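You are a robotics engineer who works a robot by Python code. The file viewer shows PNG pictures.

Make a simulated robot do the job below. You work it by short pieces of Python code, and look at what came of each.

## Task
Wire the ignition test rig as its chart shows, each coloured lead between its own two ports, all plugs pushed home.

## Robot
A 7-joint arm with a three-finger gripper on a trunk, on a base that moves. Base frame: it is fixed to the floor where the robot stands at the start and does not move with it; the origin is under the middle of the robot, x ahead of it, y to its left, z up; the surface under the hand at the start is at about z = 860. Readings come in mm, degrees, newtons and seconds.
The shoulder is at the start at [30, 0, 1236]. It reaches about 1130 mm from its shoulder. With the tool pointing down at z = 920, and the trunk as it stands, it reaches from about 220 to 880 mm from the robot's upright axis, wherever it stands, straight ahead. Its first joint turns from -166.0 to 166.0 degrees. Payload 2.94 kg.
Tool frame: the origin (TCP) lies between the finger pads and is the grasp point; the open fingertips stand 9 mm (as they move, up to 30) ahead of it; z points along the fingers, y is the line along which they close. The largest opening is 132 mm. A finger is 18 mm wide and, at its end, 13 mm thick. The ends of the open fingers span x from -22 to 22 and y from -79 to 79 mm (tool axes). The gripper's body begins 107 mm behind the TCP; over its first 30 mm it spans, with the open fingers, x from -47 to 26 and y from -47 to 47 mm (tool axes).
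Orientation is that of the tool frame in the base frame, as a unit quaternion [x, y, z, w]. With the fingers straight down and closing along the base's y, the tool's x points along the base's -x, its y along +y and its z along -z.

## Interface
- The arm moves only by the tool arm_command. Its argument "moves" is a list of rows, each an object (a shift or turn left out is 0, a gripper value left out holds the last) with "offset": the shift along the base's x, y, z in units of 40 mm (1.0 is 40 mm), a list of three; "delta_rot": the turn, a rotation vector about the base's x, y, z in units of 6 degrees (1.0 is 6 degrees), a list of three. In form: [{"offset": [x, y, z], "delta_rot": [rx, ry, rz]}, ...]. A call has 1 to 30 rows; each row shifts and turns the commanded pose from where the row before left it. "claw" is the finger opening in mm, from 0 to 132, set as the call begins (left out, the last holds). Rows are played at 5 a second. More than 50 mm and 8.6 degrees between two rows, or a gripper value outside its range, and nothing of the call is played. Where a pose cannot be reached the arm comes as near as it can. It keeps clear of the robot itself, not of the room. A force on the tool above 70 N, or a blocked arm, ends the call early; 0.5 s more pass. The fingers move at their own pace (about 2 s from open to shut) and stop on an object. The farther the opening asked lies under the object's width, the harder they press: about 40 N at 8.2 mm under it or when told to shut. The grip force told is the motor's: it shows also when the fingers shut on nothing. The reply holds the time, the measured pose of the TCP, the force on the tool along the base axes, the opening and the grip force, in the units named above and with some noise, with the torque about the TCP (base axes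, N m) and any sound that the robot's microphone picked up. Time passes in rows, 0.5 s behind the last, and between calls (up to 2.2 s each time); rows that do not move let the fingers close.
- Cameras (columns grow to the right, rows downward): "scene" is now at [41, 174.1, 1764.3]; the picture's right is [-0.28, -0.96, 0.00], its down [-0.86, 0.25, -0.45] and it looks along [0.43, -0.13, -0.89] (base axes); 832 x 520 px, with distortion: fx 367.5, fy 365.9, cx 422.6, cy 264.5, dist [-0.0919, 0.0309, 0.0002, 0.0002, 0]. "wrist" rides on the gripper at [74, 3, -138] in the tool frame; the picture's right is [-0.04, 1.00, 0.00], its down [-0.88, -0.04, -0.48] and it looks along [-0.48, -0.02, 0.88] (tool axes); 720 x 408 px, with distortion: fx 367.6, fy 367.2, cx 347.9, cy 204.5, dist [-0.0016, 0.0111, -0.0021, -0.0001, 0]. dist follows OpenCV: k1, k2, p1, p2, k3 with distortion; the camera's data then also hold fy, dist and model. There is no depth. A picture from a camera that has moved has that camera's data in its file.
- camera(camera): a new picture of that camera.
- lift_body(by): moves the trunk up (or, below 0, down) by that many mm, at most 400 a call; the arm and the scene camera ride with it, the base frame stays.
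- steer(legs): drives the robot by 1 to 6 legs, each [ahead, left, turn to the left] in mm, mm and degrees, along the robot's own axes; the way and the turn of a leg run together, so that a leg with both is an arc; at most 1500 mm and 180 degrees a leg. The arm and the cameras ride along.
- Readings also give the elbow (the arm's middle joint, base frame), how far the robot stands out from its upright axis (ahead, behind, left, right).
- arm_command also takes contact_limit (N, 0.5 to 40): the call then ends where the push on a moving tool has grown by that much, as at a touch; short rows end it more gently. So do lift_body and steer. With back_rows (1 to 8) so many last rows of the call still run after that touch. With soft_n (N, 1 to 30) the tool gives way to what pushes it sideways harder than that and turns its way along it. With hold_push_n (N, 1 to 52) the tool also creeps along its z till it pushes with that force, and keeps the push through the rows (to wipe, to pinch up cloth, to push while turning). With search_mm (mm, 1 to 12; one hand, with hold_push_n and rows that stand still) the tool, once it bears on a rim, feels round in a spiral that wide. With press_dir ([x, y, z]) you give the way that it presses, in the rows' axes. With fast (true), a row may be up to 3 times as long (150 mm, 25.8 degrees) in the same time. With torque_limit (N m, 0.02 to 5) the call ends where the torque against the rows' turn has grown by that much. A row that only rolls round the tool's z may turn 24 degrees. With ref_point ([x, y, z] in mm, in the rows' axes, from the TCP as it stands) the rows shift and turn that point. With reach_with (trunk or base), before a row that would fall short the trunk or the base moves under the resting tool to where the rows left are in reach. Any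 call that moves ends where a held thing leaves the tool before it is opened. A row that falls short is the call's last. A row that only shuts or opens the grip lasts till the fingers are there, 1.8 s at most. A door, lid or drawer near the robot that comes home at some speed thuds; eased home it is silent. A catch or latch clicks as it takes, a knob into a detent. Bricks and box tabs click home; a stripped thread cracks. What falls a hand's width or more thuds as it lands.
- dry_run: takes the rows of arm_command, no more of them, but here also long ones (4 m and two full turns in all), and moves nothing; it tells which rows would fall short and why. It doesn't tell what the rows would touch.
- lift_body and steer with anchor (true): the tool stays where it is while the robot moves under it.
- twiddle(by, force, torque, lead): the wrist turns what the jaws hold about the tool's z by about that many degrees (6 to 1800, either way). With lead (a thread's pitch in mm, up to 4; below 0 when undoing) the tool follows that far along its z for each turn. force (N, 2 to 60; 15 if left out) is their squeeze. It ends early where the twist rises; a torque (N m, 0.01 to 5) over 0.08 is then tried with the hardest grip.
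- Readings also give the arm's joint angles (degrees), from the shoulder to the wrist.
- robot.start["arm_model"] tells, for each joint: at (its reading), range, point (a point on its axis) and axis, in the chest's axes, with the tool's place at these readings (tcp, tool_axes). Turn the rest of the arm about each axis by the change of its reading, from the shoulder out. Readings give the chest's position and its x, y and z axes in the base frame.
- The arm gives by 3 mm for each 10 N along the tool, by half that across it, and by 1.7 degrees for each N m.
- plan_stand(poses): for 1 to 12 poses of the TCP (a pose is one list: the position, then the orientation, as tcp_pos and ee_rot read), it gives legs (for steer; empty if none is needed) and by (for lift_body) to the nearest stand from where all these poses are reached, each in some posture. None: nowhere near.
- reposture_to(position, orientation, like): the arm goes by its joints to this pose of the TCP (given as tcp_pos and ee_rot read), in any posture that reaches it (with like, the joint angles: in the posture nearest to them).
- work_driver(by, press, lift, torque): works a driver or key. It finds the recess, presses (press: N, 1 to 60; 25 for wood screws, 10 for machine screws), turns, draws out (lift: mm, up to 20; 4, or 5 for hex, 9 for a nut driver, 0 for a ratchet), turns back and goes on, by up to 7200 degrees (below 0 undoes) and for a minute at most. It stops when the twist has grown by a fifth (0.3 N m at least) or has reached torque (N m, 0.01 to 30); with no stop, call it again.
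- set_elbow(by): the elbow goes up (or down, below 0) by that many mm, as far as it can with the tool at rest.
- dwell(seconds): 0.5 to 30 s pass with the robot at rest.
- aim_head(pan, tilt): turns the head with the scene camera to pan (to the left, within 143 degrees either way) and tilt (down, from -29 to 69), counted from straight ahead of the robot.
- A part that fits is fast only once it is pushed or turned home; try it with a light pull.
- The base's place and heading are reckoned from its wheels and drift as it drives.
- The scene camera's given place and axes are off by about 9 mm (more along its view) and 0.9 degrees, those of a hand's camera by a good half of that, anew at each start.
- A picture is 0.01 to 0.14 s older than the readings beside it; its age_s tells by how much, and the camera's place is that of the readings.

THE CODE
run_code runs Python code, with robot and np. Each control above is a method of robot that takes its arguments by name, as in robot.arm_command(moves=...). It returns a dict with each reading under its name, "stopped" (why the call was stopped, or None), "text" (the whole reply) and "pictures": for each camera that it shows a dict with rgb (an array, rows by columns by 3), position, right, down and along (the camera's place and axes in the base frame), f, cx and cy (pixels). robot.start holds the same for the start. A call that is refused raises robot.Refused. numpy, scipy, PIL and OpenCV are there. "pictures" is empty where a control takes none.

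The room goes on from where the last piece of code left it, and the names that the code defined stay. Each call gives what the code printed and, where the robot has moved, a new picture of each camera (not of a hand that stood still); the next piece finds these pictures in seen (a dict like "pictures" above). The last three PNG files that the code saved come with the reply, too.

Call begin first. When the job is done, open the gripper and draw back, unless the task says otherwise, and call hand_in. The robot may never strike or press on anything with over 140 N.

Request:
begin()

```text
The code runs in /workdir/runs/start0.
time_s: 0.0
tcp_pos: [452.1, 138.6, 1280.6]
ee_rot: [0.0, 1.0, -0.001, -0.001]
force: [-0.9, -0.5, 0.1]
torque: [0.01, 0.05, 0.01]
finger_gap: 132.0
finger_force: 0.0
joint angles: [-18.0, -6.2, 12.9, 106.5, 0.0, 66.6, 18.0]
elbow: [68.8, 12.4, 1674.5]
trunk travel left (down, up): [-300.0, 240.0]
robot x, y, heading: [4.3, -0.4, 0.2]
stands out: [508.0, 270.0, 277.0, 270.0]
chest position: [4.9, 2.6, 1235.5]
chest axes: [[1.0, 0.0, -0.0029], [0.0, 1.0, -0.0017], [0.0029, 0.0017, 1.0]]
head pan, tilt: [-16.0, 63.2]
at 0 s; pictures: scene, wrist
```

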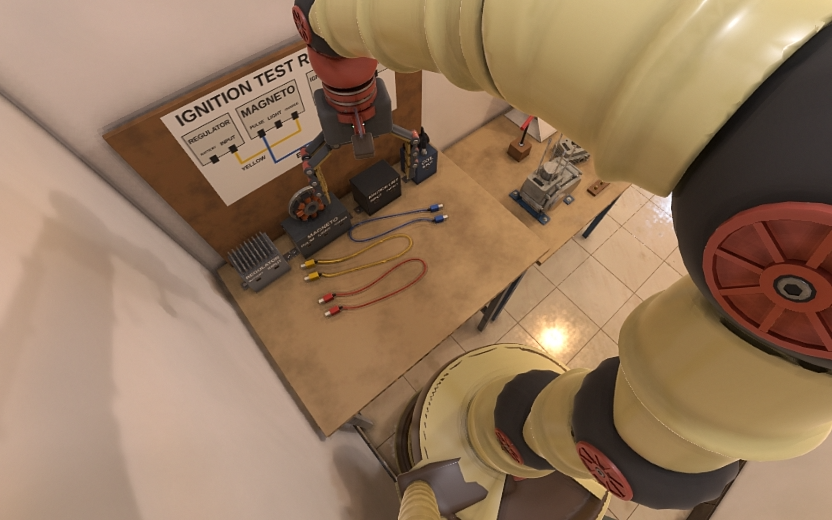

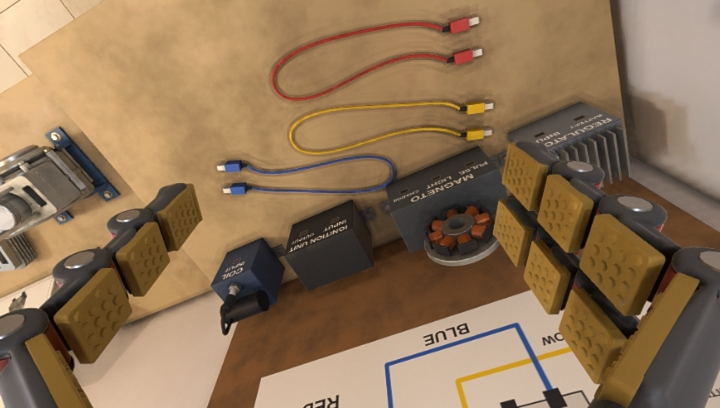

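```python
import numpy as np, cv2
from PIL import Image
print(robot.start.keys())
for k,v in robot.start.items():
    if k not in('pictures','text'): print(k,v)
for c,p in robot.start['pictures'].items():
    print(c,{k:(v if k!='rgb' else v.shape) for k,v in p.items()})
def save(p,name,crop=None,s=2):
    im=p['rgb'] if isinstance(p,dict) else p
    if crop is not None:
        x0,y0,x1,y1=crop; im=im[y0:y1,x0:x1]
    im=cv2.resize(np.ascontiguousarray(im),None,fx=s,fy=s,interpolation=cv2.INTER_CUBIC)
    Image.fromarray(im).save(name)
save(robot.start['pictures']['scene'],'a.png',(140,30,480,340),4)
save(robot.start['pictures']['wrist'],'b.png',None,2)
```

```text
dict_keys(['stopped', 'text', 'time_s', 'tcp_pos', 'ee_rot', 'force', 'torque', 'finger_gap', 'finger_force', 'joint angles', 'elbow', 'trunk travel left (down, up)', 'robot x, y, heading', 'stands out', 'chest position', 'chest axes', 'head pan, tilt', 'pictures', 'arm_model'])
stopped None
time_s 0.0
tcp_pos [452.1, 138.6, 1280.6]
ee_rot [0.0, 1.0, -0.001, -0.001]
force [-0.9, -0.5, 0.1]
torque [0.01, 0.05, 0.01]
finger_gap 132.0
finger_force 0.0
joint angles [-18.0, -6.2, 12.9, 106.5, 0.0, 66.6, 18.0]
elbow [68.8, 12.4, 1674.5]
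trunk travel left (down, up) [-300.0, 240.0]
robot x, y, heading [4.3, -0.4, 0.2]
stands out [508.0, 270.0, 277.0, 270.0]
chest position [4.9, 2.6, 1235.5]
chest axes [[1.0, 0.0, -0.0029], [0.0, 1.0, -0.0017], [0.0029, 0.0017, 1.0]]
head pan, tilt [-16.0, 63.2]
arm_model {'at': [-18.04, -6.18, 12.87, 106.54, 0.0, 66.65, 18.04], 'range': [[-164.0, 164.0], [-84.0, 118.0], [-26.0, 95.0], [2.0, 147.0], [-164.0, 164.0], [-115.0, 115.0], [-172.0, 172.0]], 'point': [[27.0, -1.8, -176.9], [26.4, -2.1, 1.1], [2.9, -9.9, 223.4], [66.3, 10.5, 440.8], [197.4, 53.2, 427.4], [442.9, 133.3, 317.5], [443.3, 133.4, 247.5]], 'axis': [[0.0029, 0.0017, -1.0], [-0.3096, 0.9509, 0.0007], [-0.3096, 0.9509, 0.0007], [-0.3096, 0.9509, 0.0007], [0.8749, 0.2852, -0.3914], [-0.3096, 0.9509, 0.0008], [0.0049, 0.0024, -1.0]], 'slides': [False, False, False, False, False, False, False], 'tcp': [444.3, 133.9, 49.5], 'tool_axes': [[-1.0, 0.0001, -0.0049], [0.0, 1.0, 0.0024], [0.0049, 0.0024, -1.0]]}
scene {'position': array([  41. ,  174.1, 1764.3]), 'right': array([-0.276 , -0.9611,  0.0024]), 'down': array([-0.8594,  0.2457, -0.4484]), 'along': array([ 0.4303, -0.1259, -0.8939]), 'f': 367.5, 'cx': 422.6, 'cy': 264.5, 'fy': 365.9, 'dist': array([-0.0919,  0.0309,  0.0002,  0.0002,  0.    ]), 'model': 'radial', 'age_s': 0.042, 'rgb': (520, 832, 3)}
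wrist {'position': array([ 377.7,  142.6, 1418.9]), 'right': array([ 0.0428,  0.9991, -0.0013]), 'down': array([ 0.8791, -0.037 ,  0.4752]), 'along': array([ 0.4747, -0.0215, -0.8799]), 'f': 367.6, 'cx': 347.9, 'cy': 204.5, 'fy': 367.2, 'dist': array([-0.0016,  0.0111, -0.0021, -0.0001,  0.    ]), 'model': 'radial', 'age_s': 0.037, 'rgb': (408, 720, 3)}
at 0 s; pictures: a.png, b.png
```

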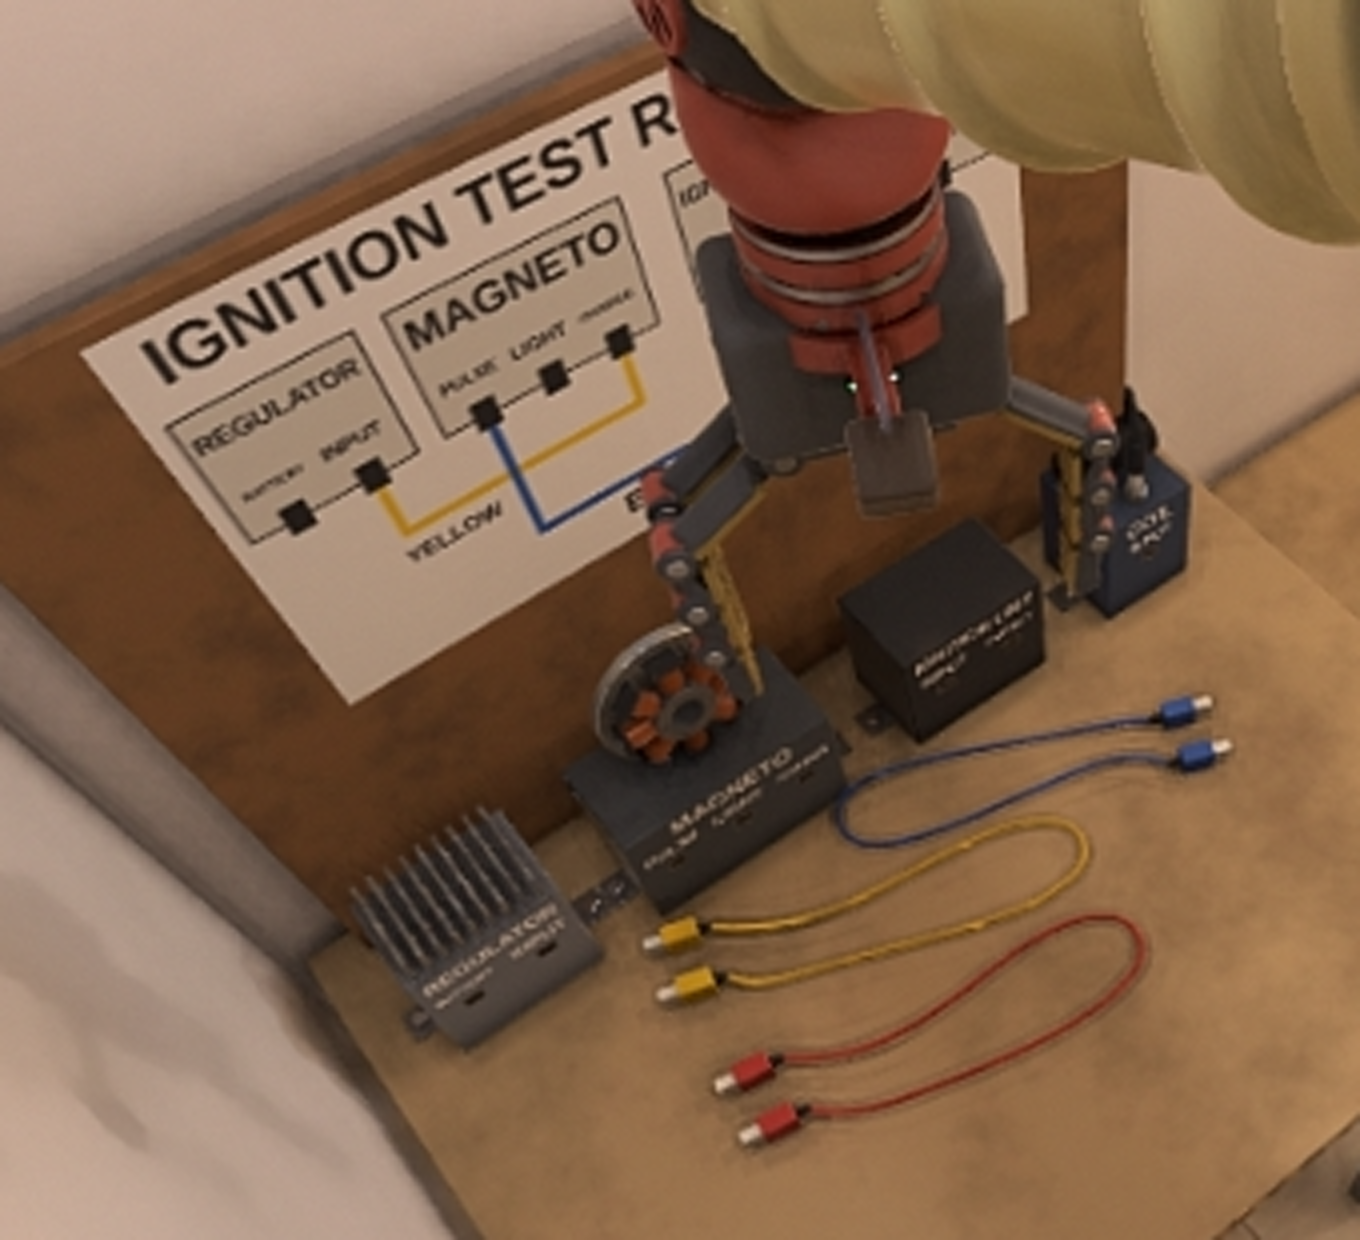

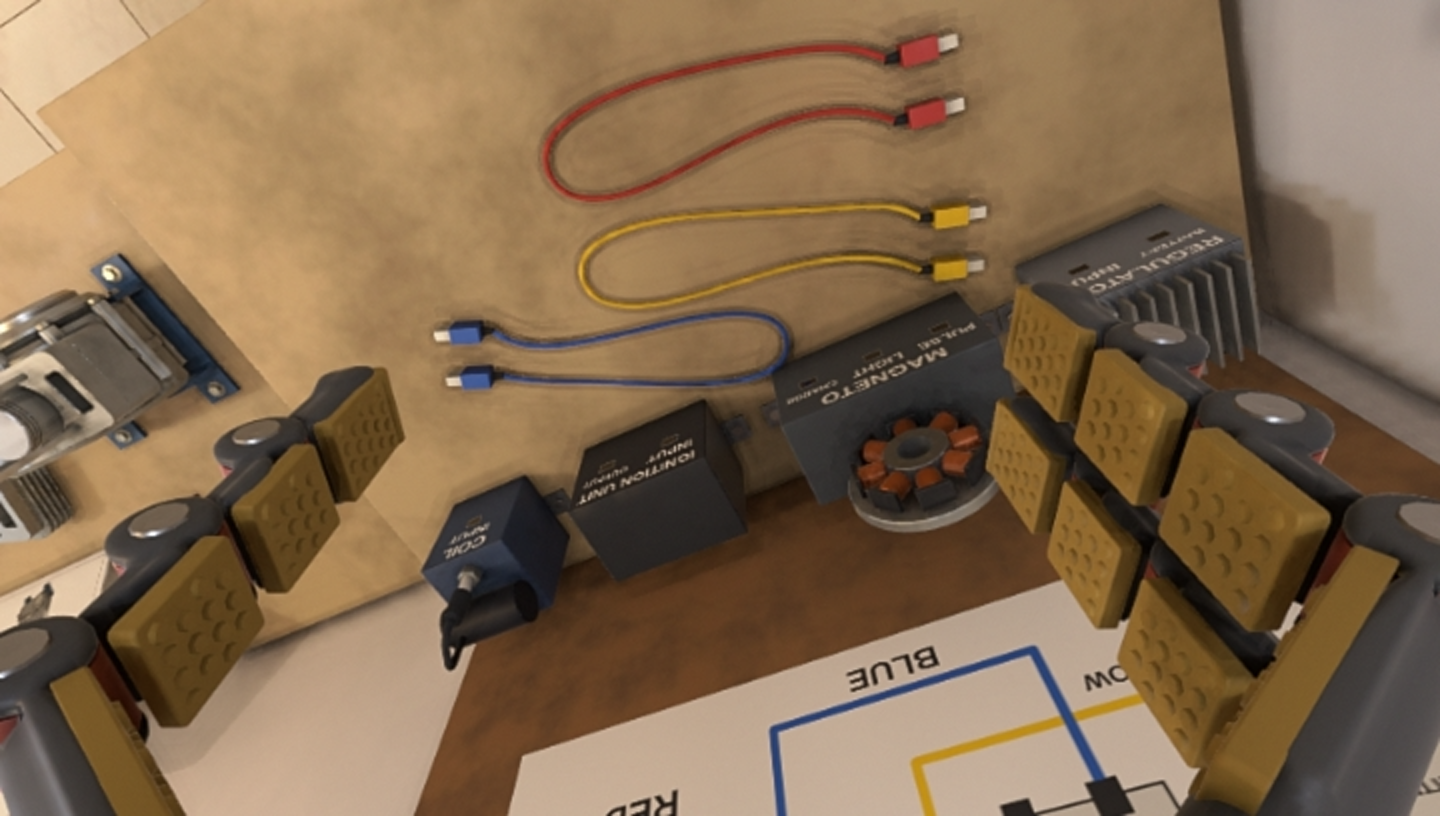

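```python
from scipy.spatial.transform import Rotation as Rot
np.set_printoptions(precision=2,suppress=True,linewidth=150)
def K(p): return np.array([[p['f'],0,p['cx']],[0,p.get('fy',p['f']),p['cy']],[0,0,1.]])
def camR(p):
    M=np.array([p['right'],p['down'],p['along']],float).T
    u,_,vt=np.linalg.svd(M); return u@vt
def ray(p,uv):
    n=cv2.undistortPoints(np.array([[uv]],float),K(p),np.array(p['dist'],float))[0,0]
    d=camR(p)@np.array([n[0],n[1],1.]); return np.array(p['position'],float),d/np.linalg.norm(d)
def onz(p,uv,z):
    o,d=ray(p,uv); return o+d*(z-o[2])/d[2]
def proj(p,X):
    X=np.atleast_2d(np.array(X,float)); c=(X-p['position'])@camR(p)
    return cv2.projectPoints(c,np.zeros(3),np.zeros(3),K(p),np.array(p['dist'],float))[0][:,0]
def tri(obs):
    A=np.zeros((3,3));b=np.zeros(3)
    for p,uv in obs:
        o,d=ray(p,uv);M=np.eye(3)-np.outer(d,d);A+=M;b+=M@o
    X=np.linalg.solve(A,b)
    return X,[ (proj(p,X)[0]-uv).round(1) for p,uv in obs]
S0=robot.start['pictures']['scene'];W0=robot.start['pictures']['wrist']
def s4(x,y): return (140+x/4-.4,30+y/4-.4)
for n,a,b in [('red1',(750,1072),(922,50)),('red2',(775,1122),(922,50)),('red1',(750,1072),(926,114)),('yel',(680,933),(952,268)),('yel2',(692,985),(952,216)),('blue',(1180,712),(477,377)),('blue2',(1198,756),(466,332)),
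   ('regbat',(474,997),(1158,237)),('reginp',(546,950),(1079,270)),('pulse',(678,862),(938,329)),('light',(743,819),(872,356)),('charge',(806,778),(807,383)),('coil',(1150,555),(476,520))]:
    print(n,tri([(S0,s4(*a)),(W0,(b[0]/2-.25,b[1]/2-.25))]), onz(W0,(b[0]/2,b[1]/2),865))
for n,uv in [('front left',(326,437)),('back left',(217,271)),('front right',(549,250)),('back right',(440,152))]:
    print(n,onz(S0,uv,860))
```

```text
red1 (array([407.59, 288.44, 942.45]), [array([6.9, 0.7]), array([13.6,  3.6])]) [407.52 293.65 865.  ]
red2 (array([409.68, 301.29, 858.88]), [array([2.5, 0.4]), array([4.5, 1.5])]) [407.52 293.65 865.  ]
red1 (array([452.6 , 312.02, 849.18]), [array([2.8, 0.5]), array([4.8, 1.9])]) [448.12 300.7  865.  ]
yel (array([569.97, 344.15, 848.17]), [array([2.2, 0.9]), array([3.5, 2.2])]) [560.88 332.78 865.  ]
yel2 (array([529.63, 341.67, 843.46]), [array([2.6, 0.9]), array([4.3, 2.3])]) [520.56 327.8  865.  ]
blue (array([604.68, -26.44, 931.53]), [array([ 0.7, -0.9]), array([ 1.8, -1.4])]) [638.52 -52.57 865.  ]
blue2 (array([572.8 , -30.54, 921.64]), [array([ 0.9, -1. ]), array([ 2.2, -1.5])]) [597.91 -53.97 865.  ]
regbat (array([543.9 , 483.2 , 876.23]), [array([1.7, 1.2]), array([2.8, 2.5])]) [543.63 485.56 865.  ]
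reginp (array([568.45, 432.55, 871.81]), [array([1.8, 1.2]), array([2.9, 2.6])]) [566.9  431.29 865.  ]
pulse (array([615.89, 333.79, 865.34]), [array([2.4, 1.2]), array([3.7, 2.7])]) [611.45 327.77 865.  ]
light (array([634.92, 281.7 , 870.81]), [array([2.7, 1. ]), array([4.3, 2.6])]) [633.1  276.21 865.  ]
charge (array([654.89, 230.24, 874.43]), [array([3.2, 0.7]), array([5.1, 2.2])]) [655.68 223.45 865.  ]
coil (array([ 681.85,  -24.49, 1005.24]), [array([ 0. , -0.1]), array([ 0.1, -0.1])]) [785.88 -80.99 865.  ]
front left [113.59 379.3  860.  ]
back left [615.05 605.99 860.  ]
front right [ 422.16 -311.44  860.  ]
back right [ 860.38 -123.06  860.  ]
at 0 s; pictures: none, as the robot has not moved
```

```python
R0=np.diag([-1.,1,-1])
def RR(yaw,tilt=0,roll=0):
    return (Rot.from_euler('z',yaw,degrees=True)*Rot.from_euler('y',-tilt,degrees=True)*Rot.from_euler('x',roll,degrees=True)).as_matrix()@R0
last=dict(robot.start)
def upd(r):
    global last
    last=r; return r
def pose(r=None):
    r=r or last
    return np.array(r['tcp_pos'],float),Rot.from_quat(r['ee_rot']).as_matrix()
def rows(p0,Ra,p1,Rb,step=40,ang=7,nmin=1):
    dp=np.array(p1,float)-p0; rv=Rot.from_matrix(Rb@Ra.T).as_rotvec(degrees=True)
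    n=int(max(nmin,np.ceil(np.linalg.norm(dp)/step),np.ceil(np.linalg.norm(rv)/ang)))
    return [{'offset':(dp/n/40).tolist(),'delta_rot':(rv/n/6).tolist()} for _ in range(n)]
Z={'offset':[0,0,0],'delta_rot':[0,0,0]}
def brief(r):
    print('t',r['time_s'],'tcp',r['tcp_pos'],'F',r['force'],'T',r['torque'],'gap',r['finger_gap'],r['finger_force'],'stop',r['stopped'])
def go(p1,Rb=None,step=40,ang=7,still=0,quiet=False,**kw):
    p0,Ra=pose()
    if Rb is None: Rb=Ra
    m=rows(p0,Ra,p1,Rb,step,ang)+[Z]*still
    while m:
        r=upd(robot.arm_command(moves=m[:30],**kw)); m=m[30:]
        if r['stopped']: break
    if not quiet: brief(r)
    return r
def dry(p1,Rb=None):
    p0,Ra=pose()
    if Rb is None: Rb=Ra
    print(robot.dry_run(moves=rows(p0,Ra,p1,Rb,100,15))['text'])
YAW=18.6
def B(u,v,z,yaw=None):
    a=np.radians(YAW if yaw is None else yaw); return np.array([u*np.cos(a)-v*np.sin(a),u*np.sin(a)+v*np.cos(a),z])
def toB(X):
    a=np.radians(YAW); return np.array([X[0]*np.cos(a)+X[1]*np.sin(a),-X[0]*np.sin(a)+X[1]*np.cos(a),X[2]])
print(toB(pose()[0]),toB([615,606,860]),toB([860,-123,860]),toB([113,379,860]),toB([422,-311,860]))
tgt=B(540,-40,1250)
dry(tgt,RR(YAW,45))
r=go(tgt,RR(YAW,45))
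print(r['text'])
def savew(p,name,crop=None,s=2):
    im=p['rgb']
    if crop is not None:
        x0,y0,x1,y1=crop; im=im[y0:y1,x0:x1]
    save(im[::-1,::-1],name,None,s)
W1=robot.camera(camera='wrist')['pictures']['wrist']
savew(W1,'a.png')
```

```text
[ 472.69  -12.84 1280.6 ] [776.17 378.19 860.  ] [ 775.85 -390.88  860.  ] [227.98 323.16 860.  ] [ 300.76 -429.36  860.  ]
every row is in reach
t 2.6 tcp [523.7, 132.5, 1251.4] F [-1.5, 0.1, -0.4] T [0.01, -0.02, -0.02] gap 132.0 0.1 stop None
time_s: 2.6
tcp_pos: [523.7, 132.5, 1251.4]
ee_rot: [-0.15, 0.911, 0.063, 0.379]
force: [-1.5, 0.1, -0.4]
torque: [0.01, -0.02, -0.02]
finger_gap: 132.0
finger_force: 0.1
joint angles: [-12.7, -26.5, 31.9, 121.2, 28.1, 9.3, -32.0]
elbow: [-5.6, -7.4, 1656.2]
joints allow a turn about the tool's z of: [230.0, -160.0]
trunk travel left (down, up): [-300.0, 240.0]
robot x, y, heading: [4.3, -0.4, 0.2]
stands out: [560.0, 270.0, 276.0, 270.0]
chest position: [2.4, 2.0, 1235.1]
chest axes: [[1.0, 0.0, -0.0018], [0.0, 1.0, -0.0012], [0.0018, 0.0012, 1.0]]
head pan, tilt: [-16.0, 63.2]
at 3 s; pictures: scene, wrist, a.png
```

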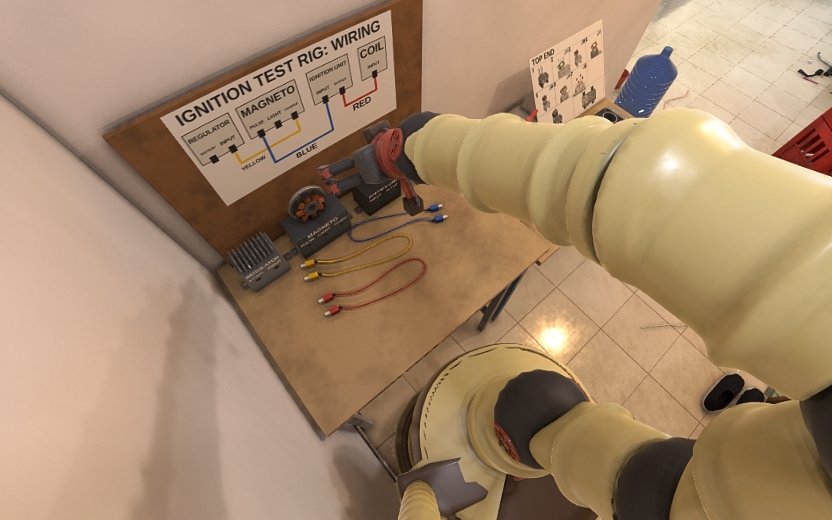

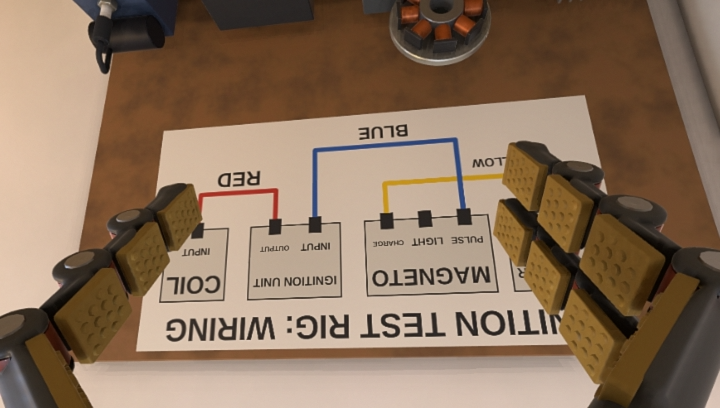

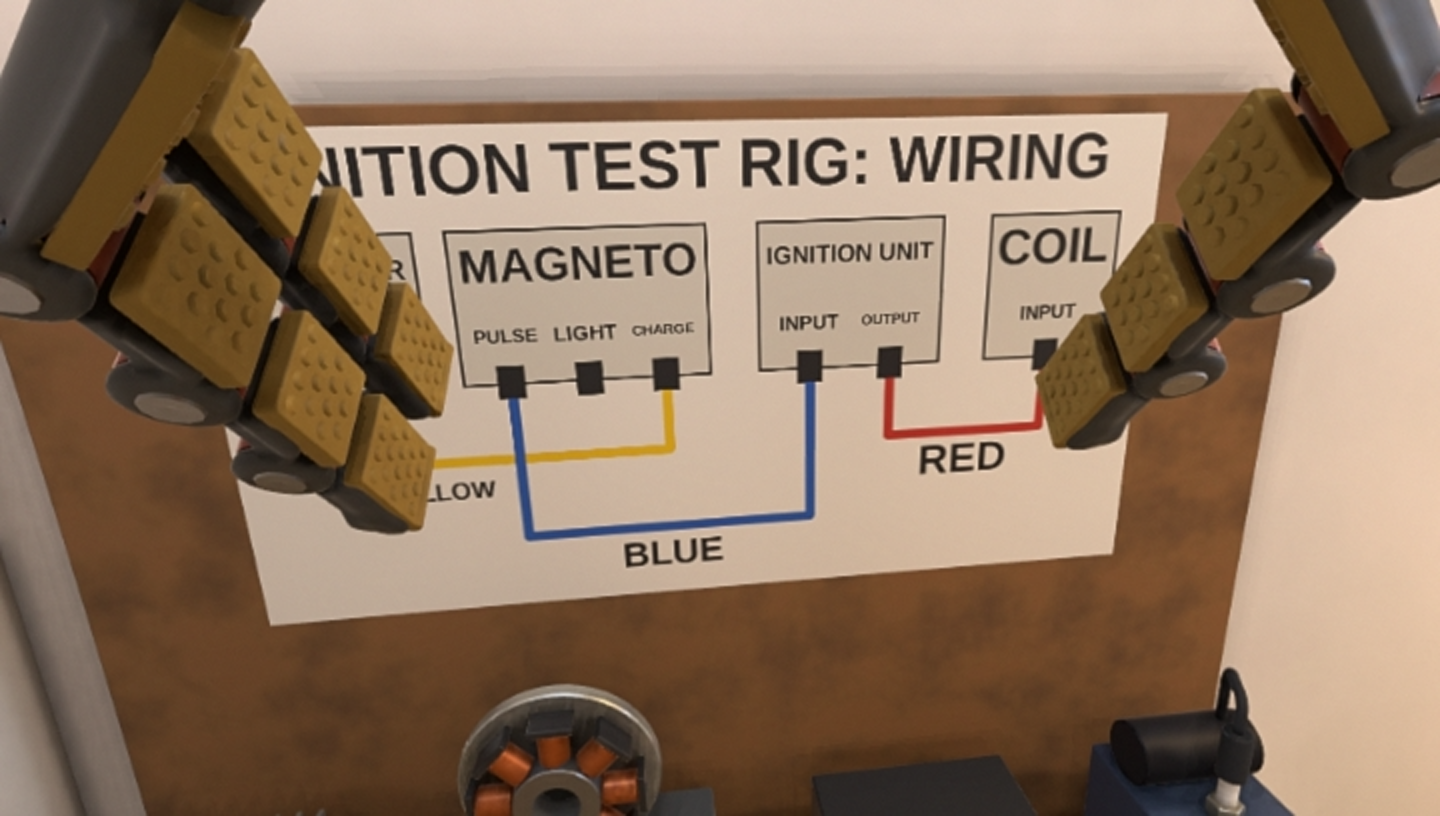

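```python
views=[]
def shot(name=None,crop=None,s=2):
    r=upd(robot.camera(camera='wrist')); p=r['pictures']['wrist']
    p=dict(p); p['tcp'],p['R']=pose(r); p['gap']=r['finger_gap']; views.append(p)
    if name: savew(p,name,crop,s)
    return p
print(robot.camera(camera='wrist').keys())
go(B(520,-40,1100),RR(YAW,15))
go(B(560,180,1000),RR(YAW,15),still=2); shot('a.png')
go(B(560,0,1000),RR(YAW,15),still=2); shot('b.png')
go(B(560,-180,1000),RR(YAW,15),still=2); shot('c.png')
print(last['text'])
```

```text
dict_keys(['stopped', 'text', 'taken', 'pictures'])
t 4.2 tcp [504.4, 127.4, 1101.6] F [0.1, 0.5, 0.0] T [0.03, 0.0, 0.0] gap 132.0 0.2 stop None
t 6.5 tcp [475.9, 351.4, 998.0] F [0.7, 0.5, 0.6] T [-0.04, 0.0, -0.04] gap 132.0 0.1 stop None
Traceback (most recent call last):
  File "code4", line 10, in <module>
    go(B(560,180,1000),RR(YAW,15),still=2); shot('a.png')
                                            ~~~~^^^^^^^^^
  File "code4", line 5, in shot
    p=dict(p); p['tcp'],p['R']=pose(r); p['gap']=r['finger_gap']; views.append(p)
                               ~~~~^^^
  File "code3", line 11, in pose
    return np.array(r['tcp_pos'],float),Rot.from_quat(r['ee_rot']).as_matrix()
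                    ~^^^^^^^^^^^
KeyError: 'tcp_pos'
at 6 s; pictures: scene, wrist
```

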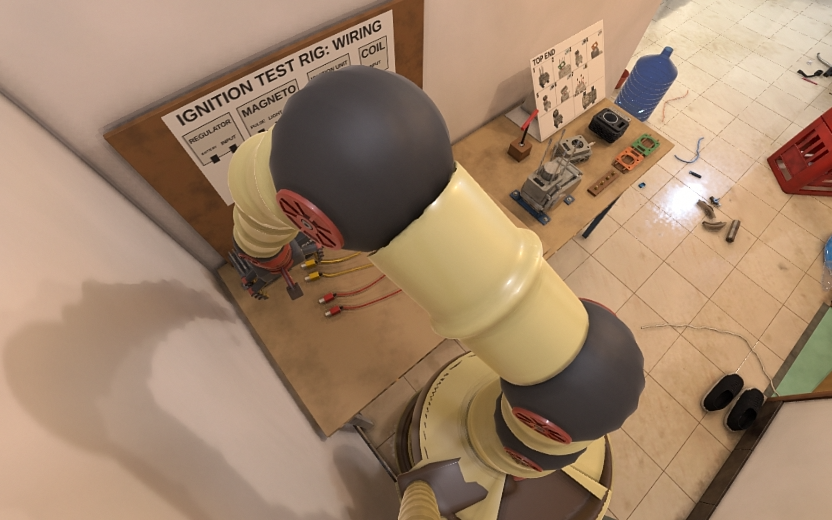

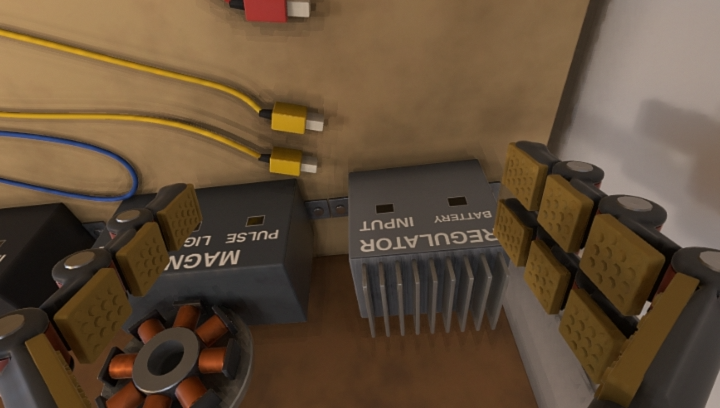

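```python
def now():
    return upd(robot.dwell(seconds=0.5))
def shot(name=None,crop=None,s=2):
    r=robot.camera(camera='wrist'); p=dict(r['pictures']['wrist'])
    p['tcp'],p['R']=pose(); p['gap']=last['finger_gap']; views.append(p)
    if name: savew(p,name,crop,s)
    return p
print(now()['text'])
p=shot('a.png')
print((p['position']-p['tcp'])@p['R'], p['R'].T@camR(p))
go(B(560,0,1000),RR(YAW,15),still=2); p=shot('b.png')
print((p['position']-p['tcp'])@p['R'], p['R'].T@camR(p))
go(B(560,-180,1000),RR(YAW,15),still=2); p=shot('c.png')
print((p['position']-p['tcp'])@p['R'], p['R'].T@camR(p))
print(last['text'])
```

```text
time_s: 7.0
tcp_pos: [475.7, 351.0, 998.1]
ee_rot: [-0.159, 0.979, 0.022, 0.128]
force: [-0.1, 0.5, 0.2]
mean force: [-0.12, -0.01, 0.05]
torque: [0.0, 0.01, 0.01]
finger_gap: 132.0
finger_force: 0.1
joint angles: [-40.7, 13.0, 31.6, 102.5, -16.6, 19.5, 37.3]
elbow: [211.6, 155.2, 1586.8]
trunk travel left (down, up): [-300.0, 240.0]
robot x, y, heading: [4.3, -0.4, 0.2]
stands out: [511.0, 270.0, 435.0, 270.0]
chest position: [4.9, 4.2, 1235.2]
chest axes: [[1.0, 0.0, -0.0035], [0.0, 1.0, -0.0034], [0.0035, 0.0034, 1.0]]
head pan, tilt: [-16.0, 63.2]
[  74.22    2.26 -138.16] [[-0.04 -0.88 -0.47]
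 [ 1.   -0.04 -0.02]
 [ 0.   -0.47  0.88]]
t 8.6 tcp [528.7, 177.0, 999.4] F [0.7, 0.2, 0.2] T [-0.02, 0.02, 0.03] gap 132.0 0.0 stop None
[  73.36    2.39 -140.12] [[-0.04 -0.88 -0.47]
 [ 1.   -0.04 -0.02]
 [-0.   -0.47  0.88]]
t 10.2 tcp [588.7, 8.4, 1000.7] F [-0.1, 0.4, 0.0] T [-0.01, 0.04, 0.0] gap 132.0 0.0 stop None
[  73.87    3.53 -138.26] [[-0.04 -0.88 -0.47]
 [ 1.   -0.04 -0.02]
 [-0.   -0.48  0.88]]
time_s: 10.2
tcp_pos: [588.7, 8.4, 1000.7]
ee_rot: [-0.162, 0.978, 0.021, 0.128]
force: [-0.1, 0.4, 0.0]
mean force: [0.31, -0.94, -0.04]
torque: [-0.01, 0.04, 0.0]
finger_gap: 132.0
finger_force: 0.0
joint angles: [1.8, 11.8, 32.0, 103.5, 16.1, 19.2, -35.2]
elbow: [259.5, -4.9, 1589.1]
joints allow a turn about the tool's z of: [210.0, -140.0]
trunk travel left (down, up): [-300.0, 240.0]
robot x, y, heading: [4.3, -0.4, 0.2]
stands out: [624.0, 270.0, 276.0, 270.0]
chest position: [4.8, 2.2, 1235.8]
chest axes: [[1.0, -0.0001, -0.0041], [0.0, 1.0, -0.0012], [0.0041, 0.0012, 1.0]]
head pan, tilt: [-16.0, 63.2]
at 10 s; pictures: scene, wrist, a.png, b.png, c.png
```

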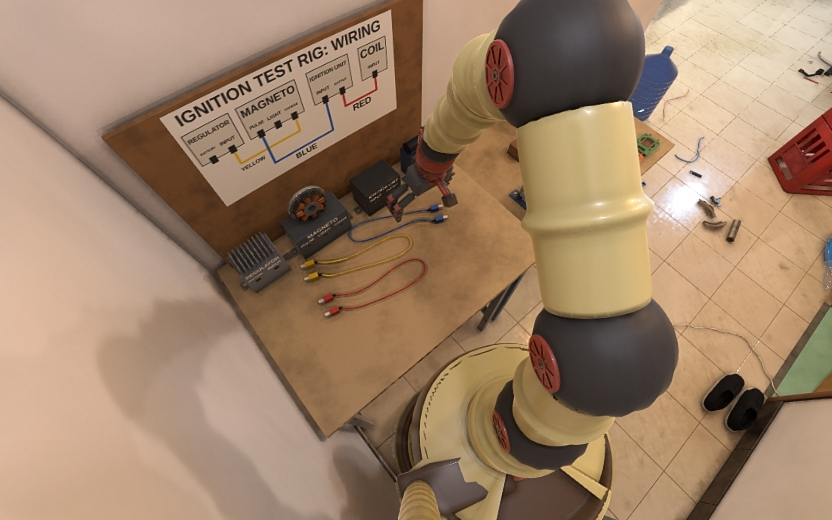

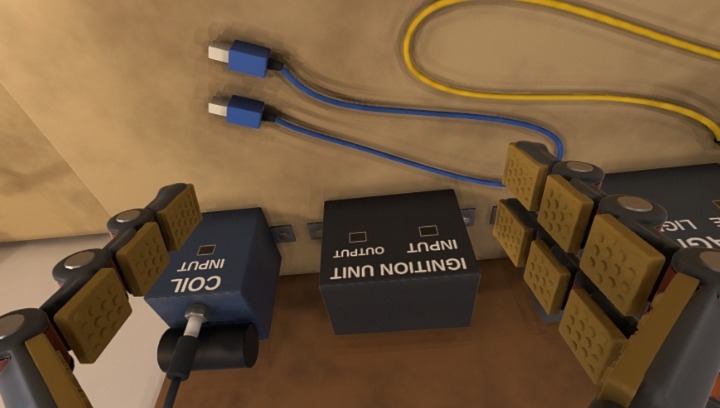

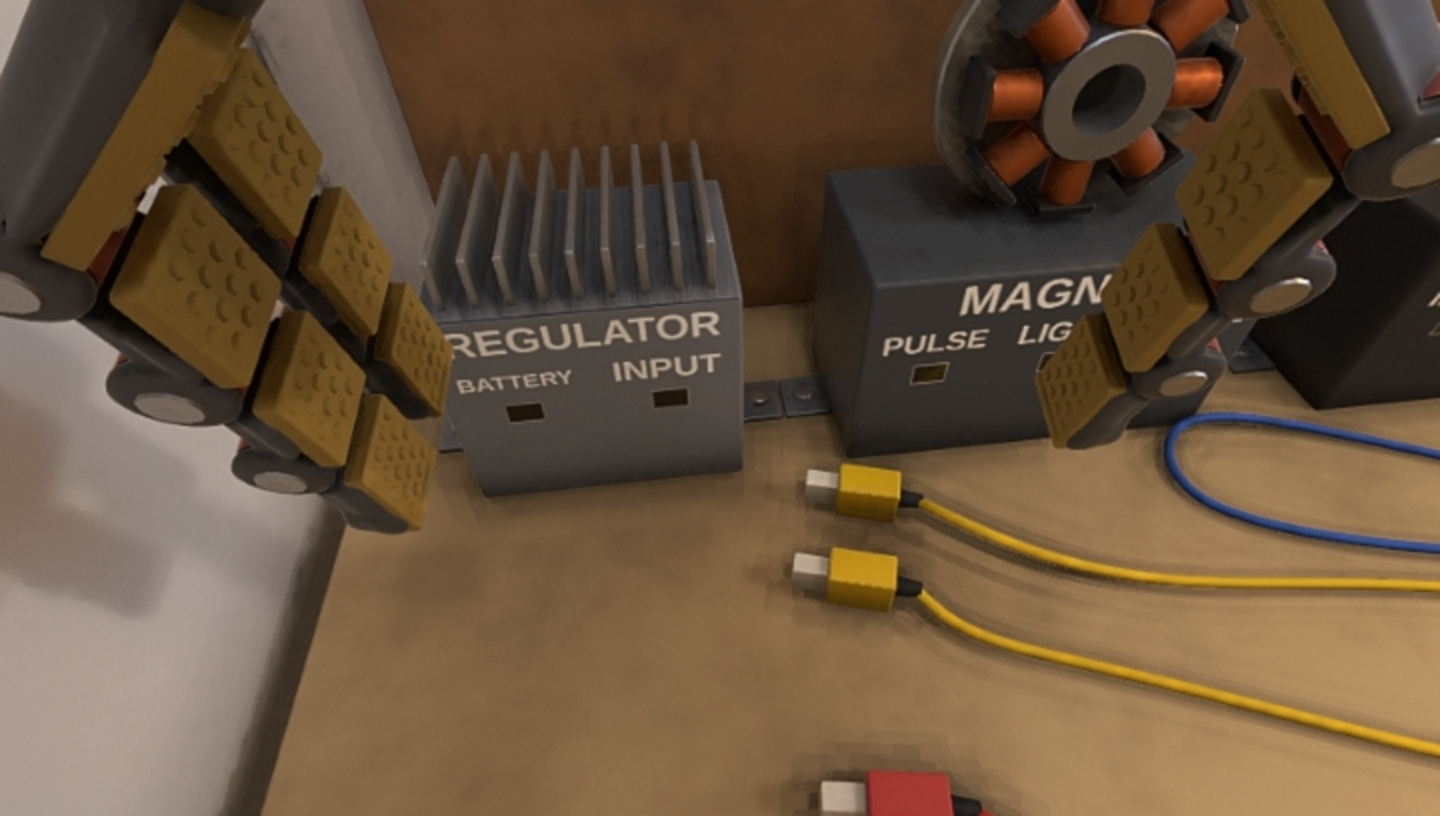

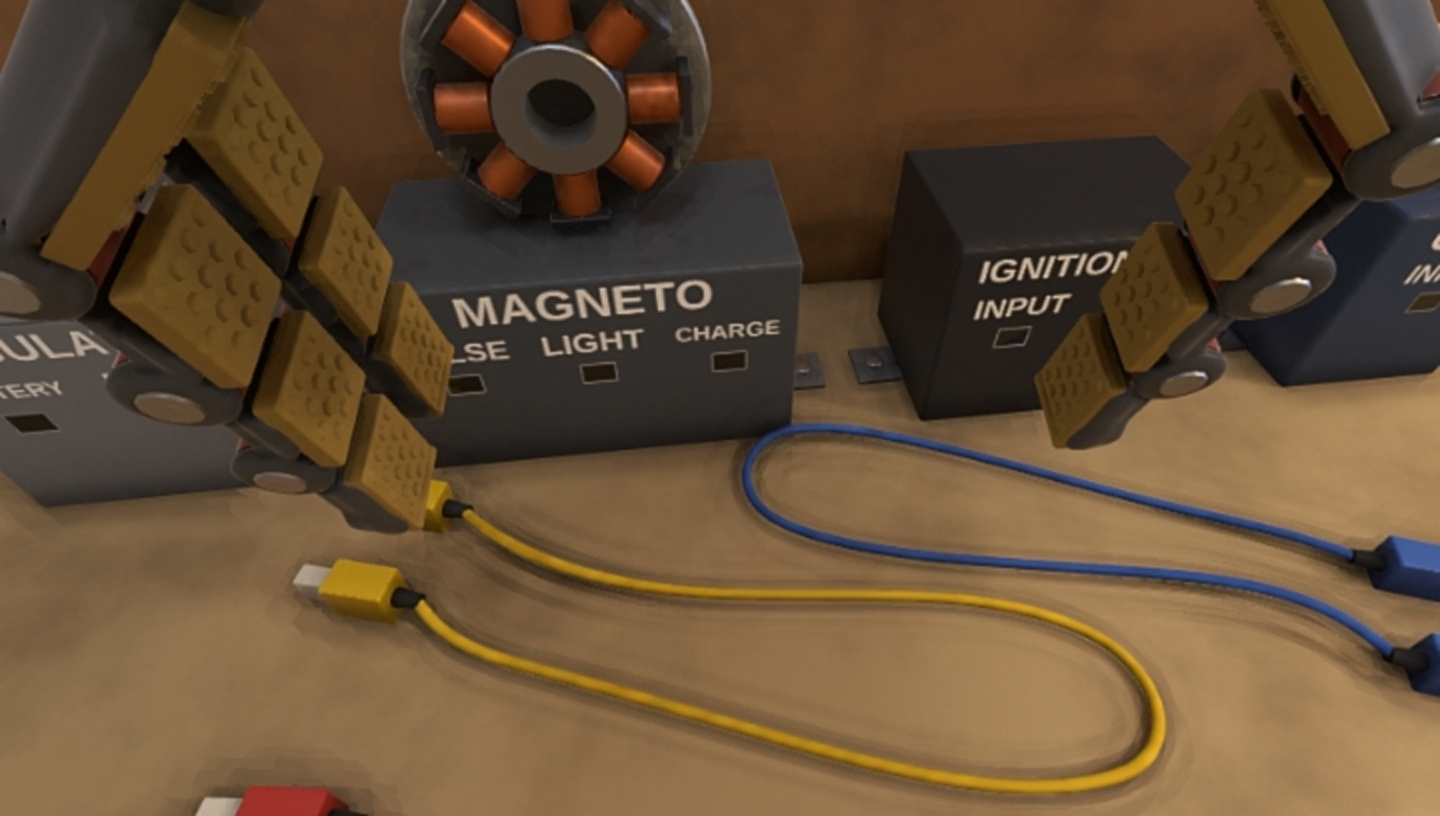

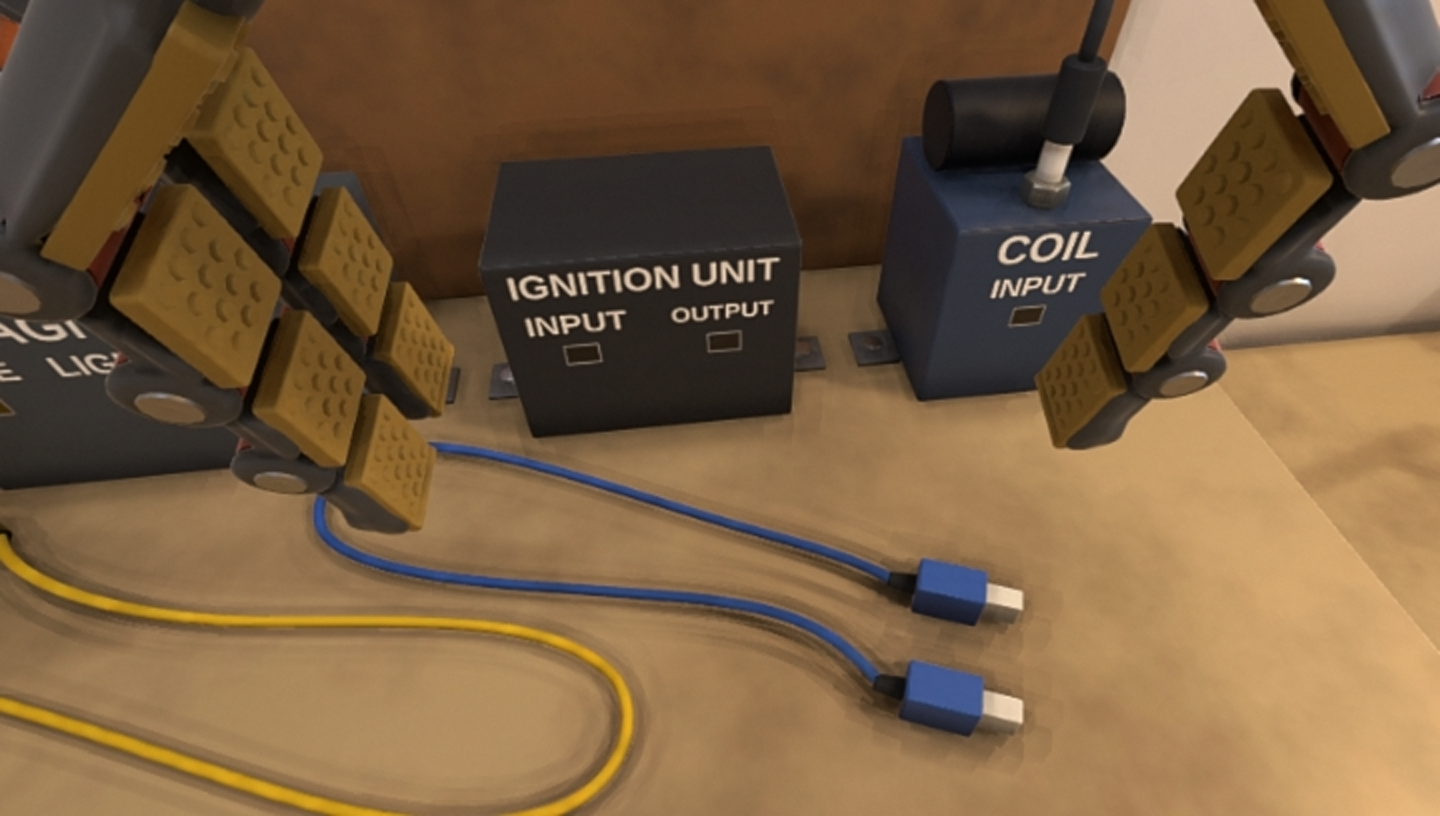

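```python
def look(u,v,z,dy,tilt,roll=0,name=None):
    r=go(B(u,v,z),RR(YAW+dy,tilt,roll),quiet=True)
    if r['stopped']: print('STOP',r['text']); raise SystemExit
    upd(robot.dwell(seconds=1.0)); p=shot(name)
    print(len(views)-1,toB(p['tcp']),(p['position']-p['tcp'])@p['R'],last['joint angles'])
    return p
look(590,-190,950,0,25)
look(570,-150,960,-30,20)
look(570,-130,960,30,10,name='a.png')
look(585,-60,950,0,0)
look(590,40,950,0,30,name='b.png')
look(570,40,970,35,15)
look(570,60,970,-35,5)
look(590,160,950,0,25,name='c.png')
look(560,170,960,25,5)
look(540,100,1000,-20,0,10)
look(500,0,1080,0,0)
look(480,60,1040,0,-10,-10)
```

```text
3 [ 588.75 -189.69  949.8 ] [  73.22    2.98 -138.17] [3.7, 3.5, 58.1, 87.6, 53.3, 12.0, -73.2]
4 [ 572.39 -149.9   961.6 ] [  73.85    2.63 -137.98] [-6.9, 38.8, -10.4, 130.7, 103.1, -6.4, -85.9]
5 [ 571.26 -144.45  959.9 ] [  73.08    3.78 -138.51] [-5.2, 38.8, -10.6, 130.2, 161.0, -4.1, -161.1]
6 [ 572.58 -138.99  958.3 ] [  74.04    1.76 -138.59] [-5.8, 39.1, -10.6, 129.7, 161.2, -5.1, -161.3]
7 [586.24  38.   948.2 ] [  71.43    3.52 -137.89] [-24.8, -6.8, 58.1, 97.5, 109.2, -3.1, -103.9]
8 [572.11  40.85 970.9 ] [  73.8     4.89 -138.84] [-19.8, 32.2, -11.3, 128.9, 26.1, 19.3, -57.6]
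9 [570.55  59.74 970.1 ] [  73.61    5.15 -137.54] [-27.6, 34.4, -10.0, 121.3, -6.8, 30.7, 49.6]
10 [589.73 161.22 951.9 ] [  73.04    3.69 -136.34] [-39.2, 27.1, 6.9, 121.0, -82.8, 8.4, 101.9]
11 [558.79 168.36 957.2 ] [  73.53    4.05 -137.89] [-36.9, 37.2, -11.1, 121.5, 1.1, 26.7, -7.8]
12 [ 541.2   101.37 1001.  ] [  75.12    3.33 -138.12] [-26.2, 30.6, -9.9, 125.7, 17.7, 29.9, 12.4]
13 [ 499.26   -2.58 1081.9 ] [  74.75    4.08 -138.27] [-19.3, 20.9, -11.4, 128.6, 0.2, 41.4, 0.6]
14 [ 478.44   62.25 1039.7 ] [  72.54    4.39 -138.21] [-32.0, 29.1, -9.0, 123.3, -10.0, 48.7, 19.7]
at 43 s; pictures: scene, wrist, a.png, b.png, c.png
```

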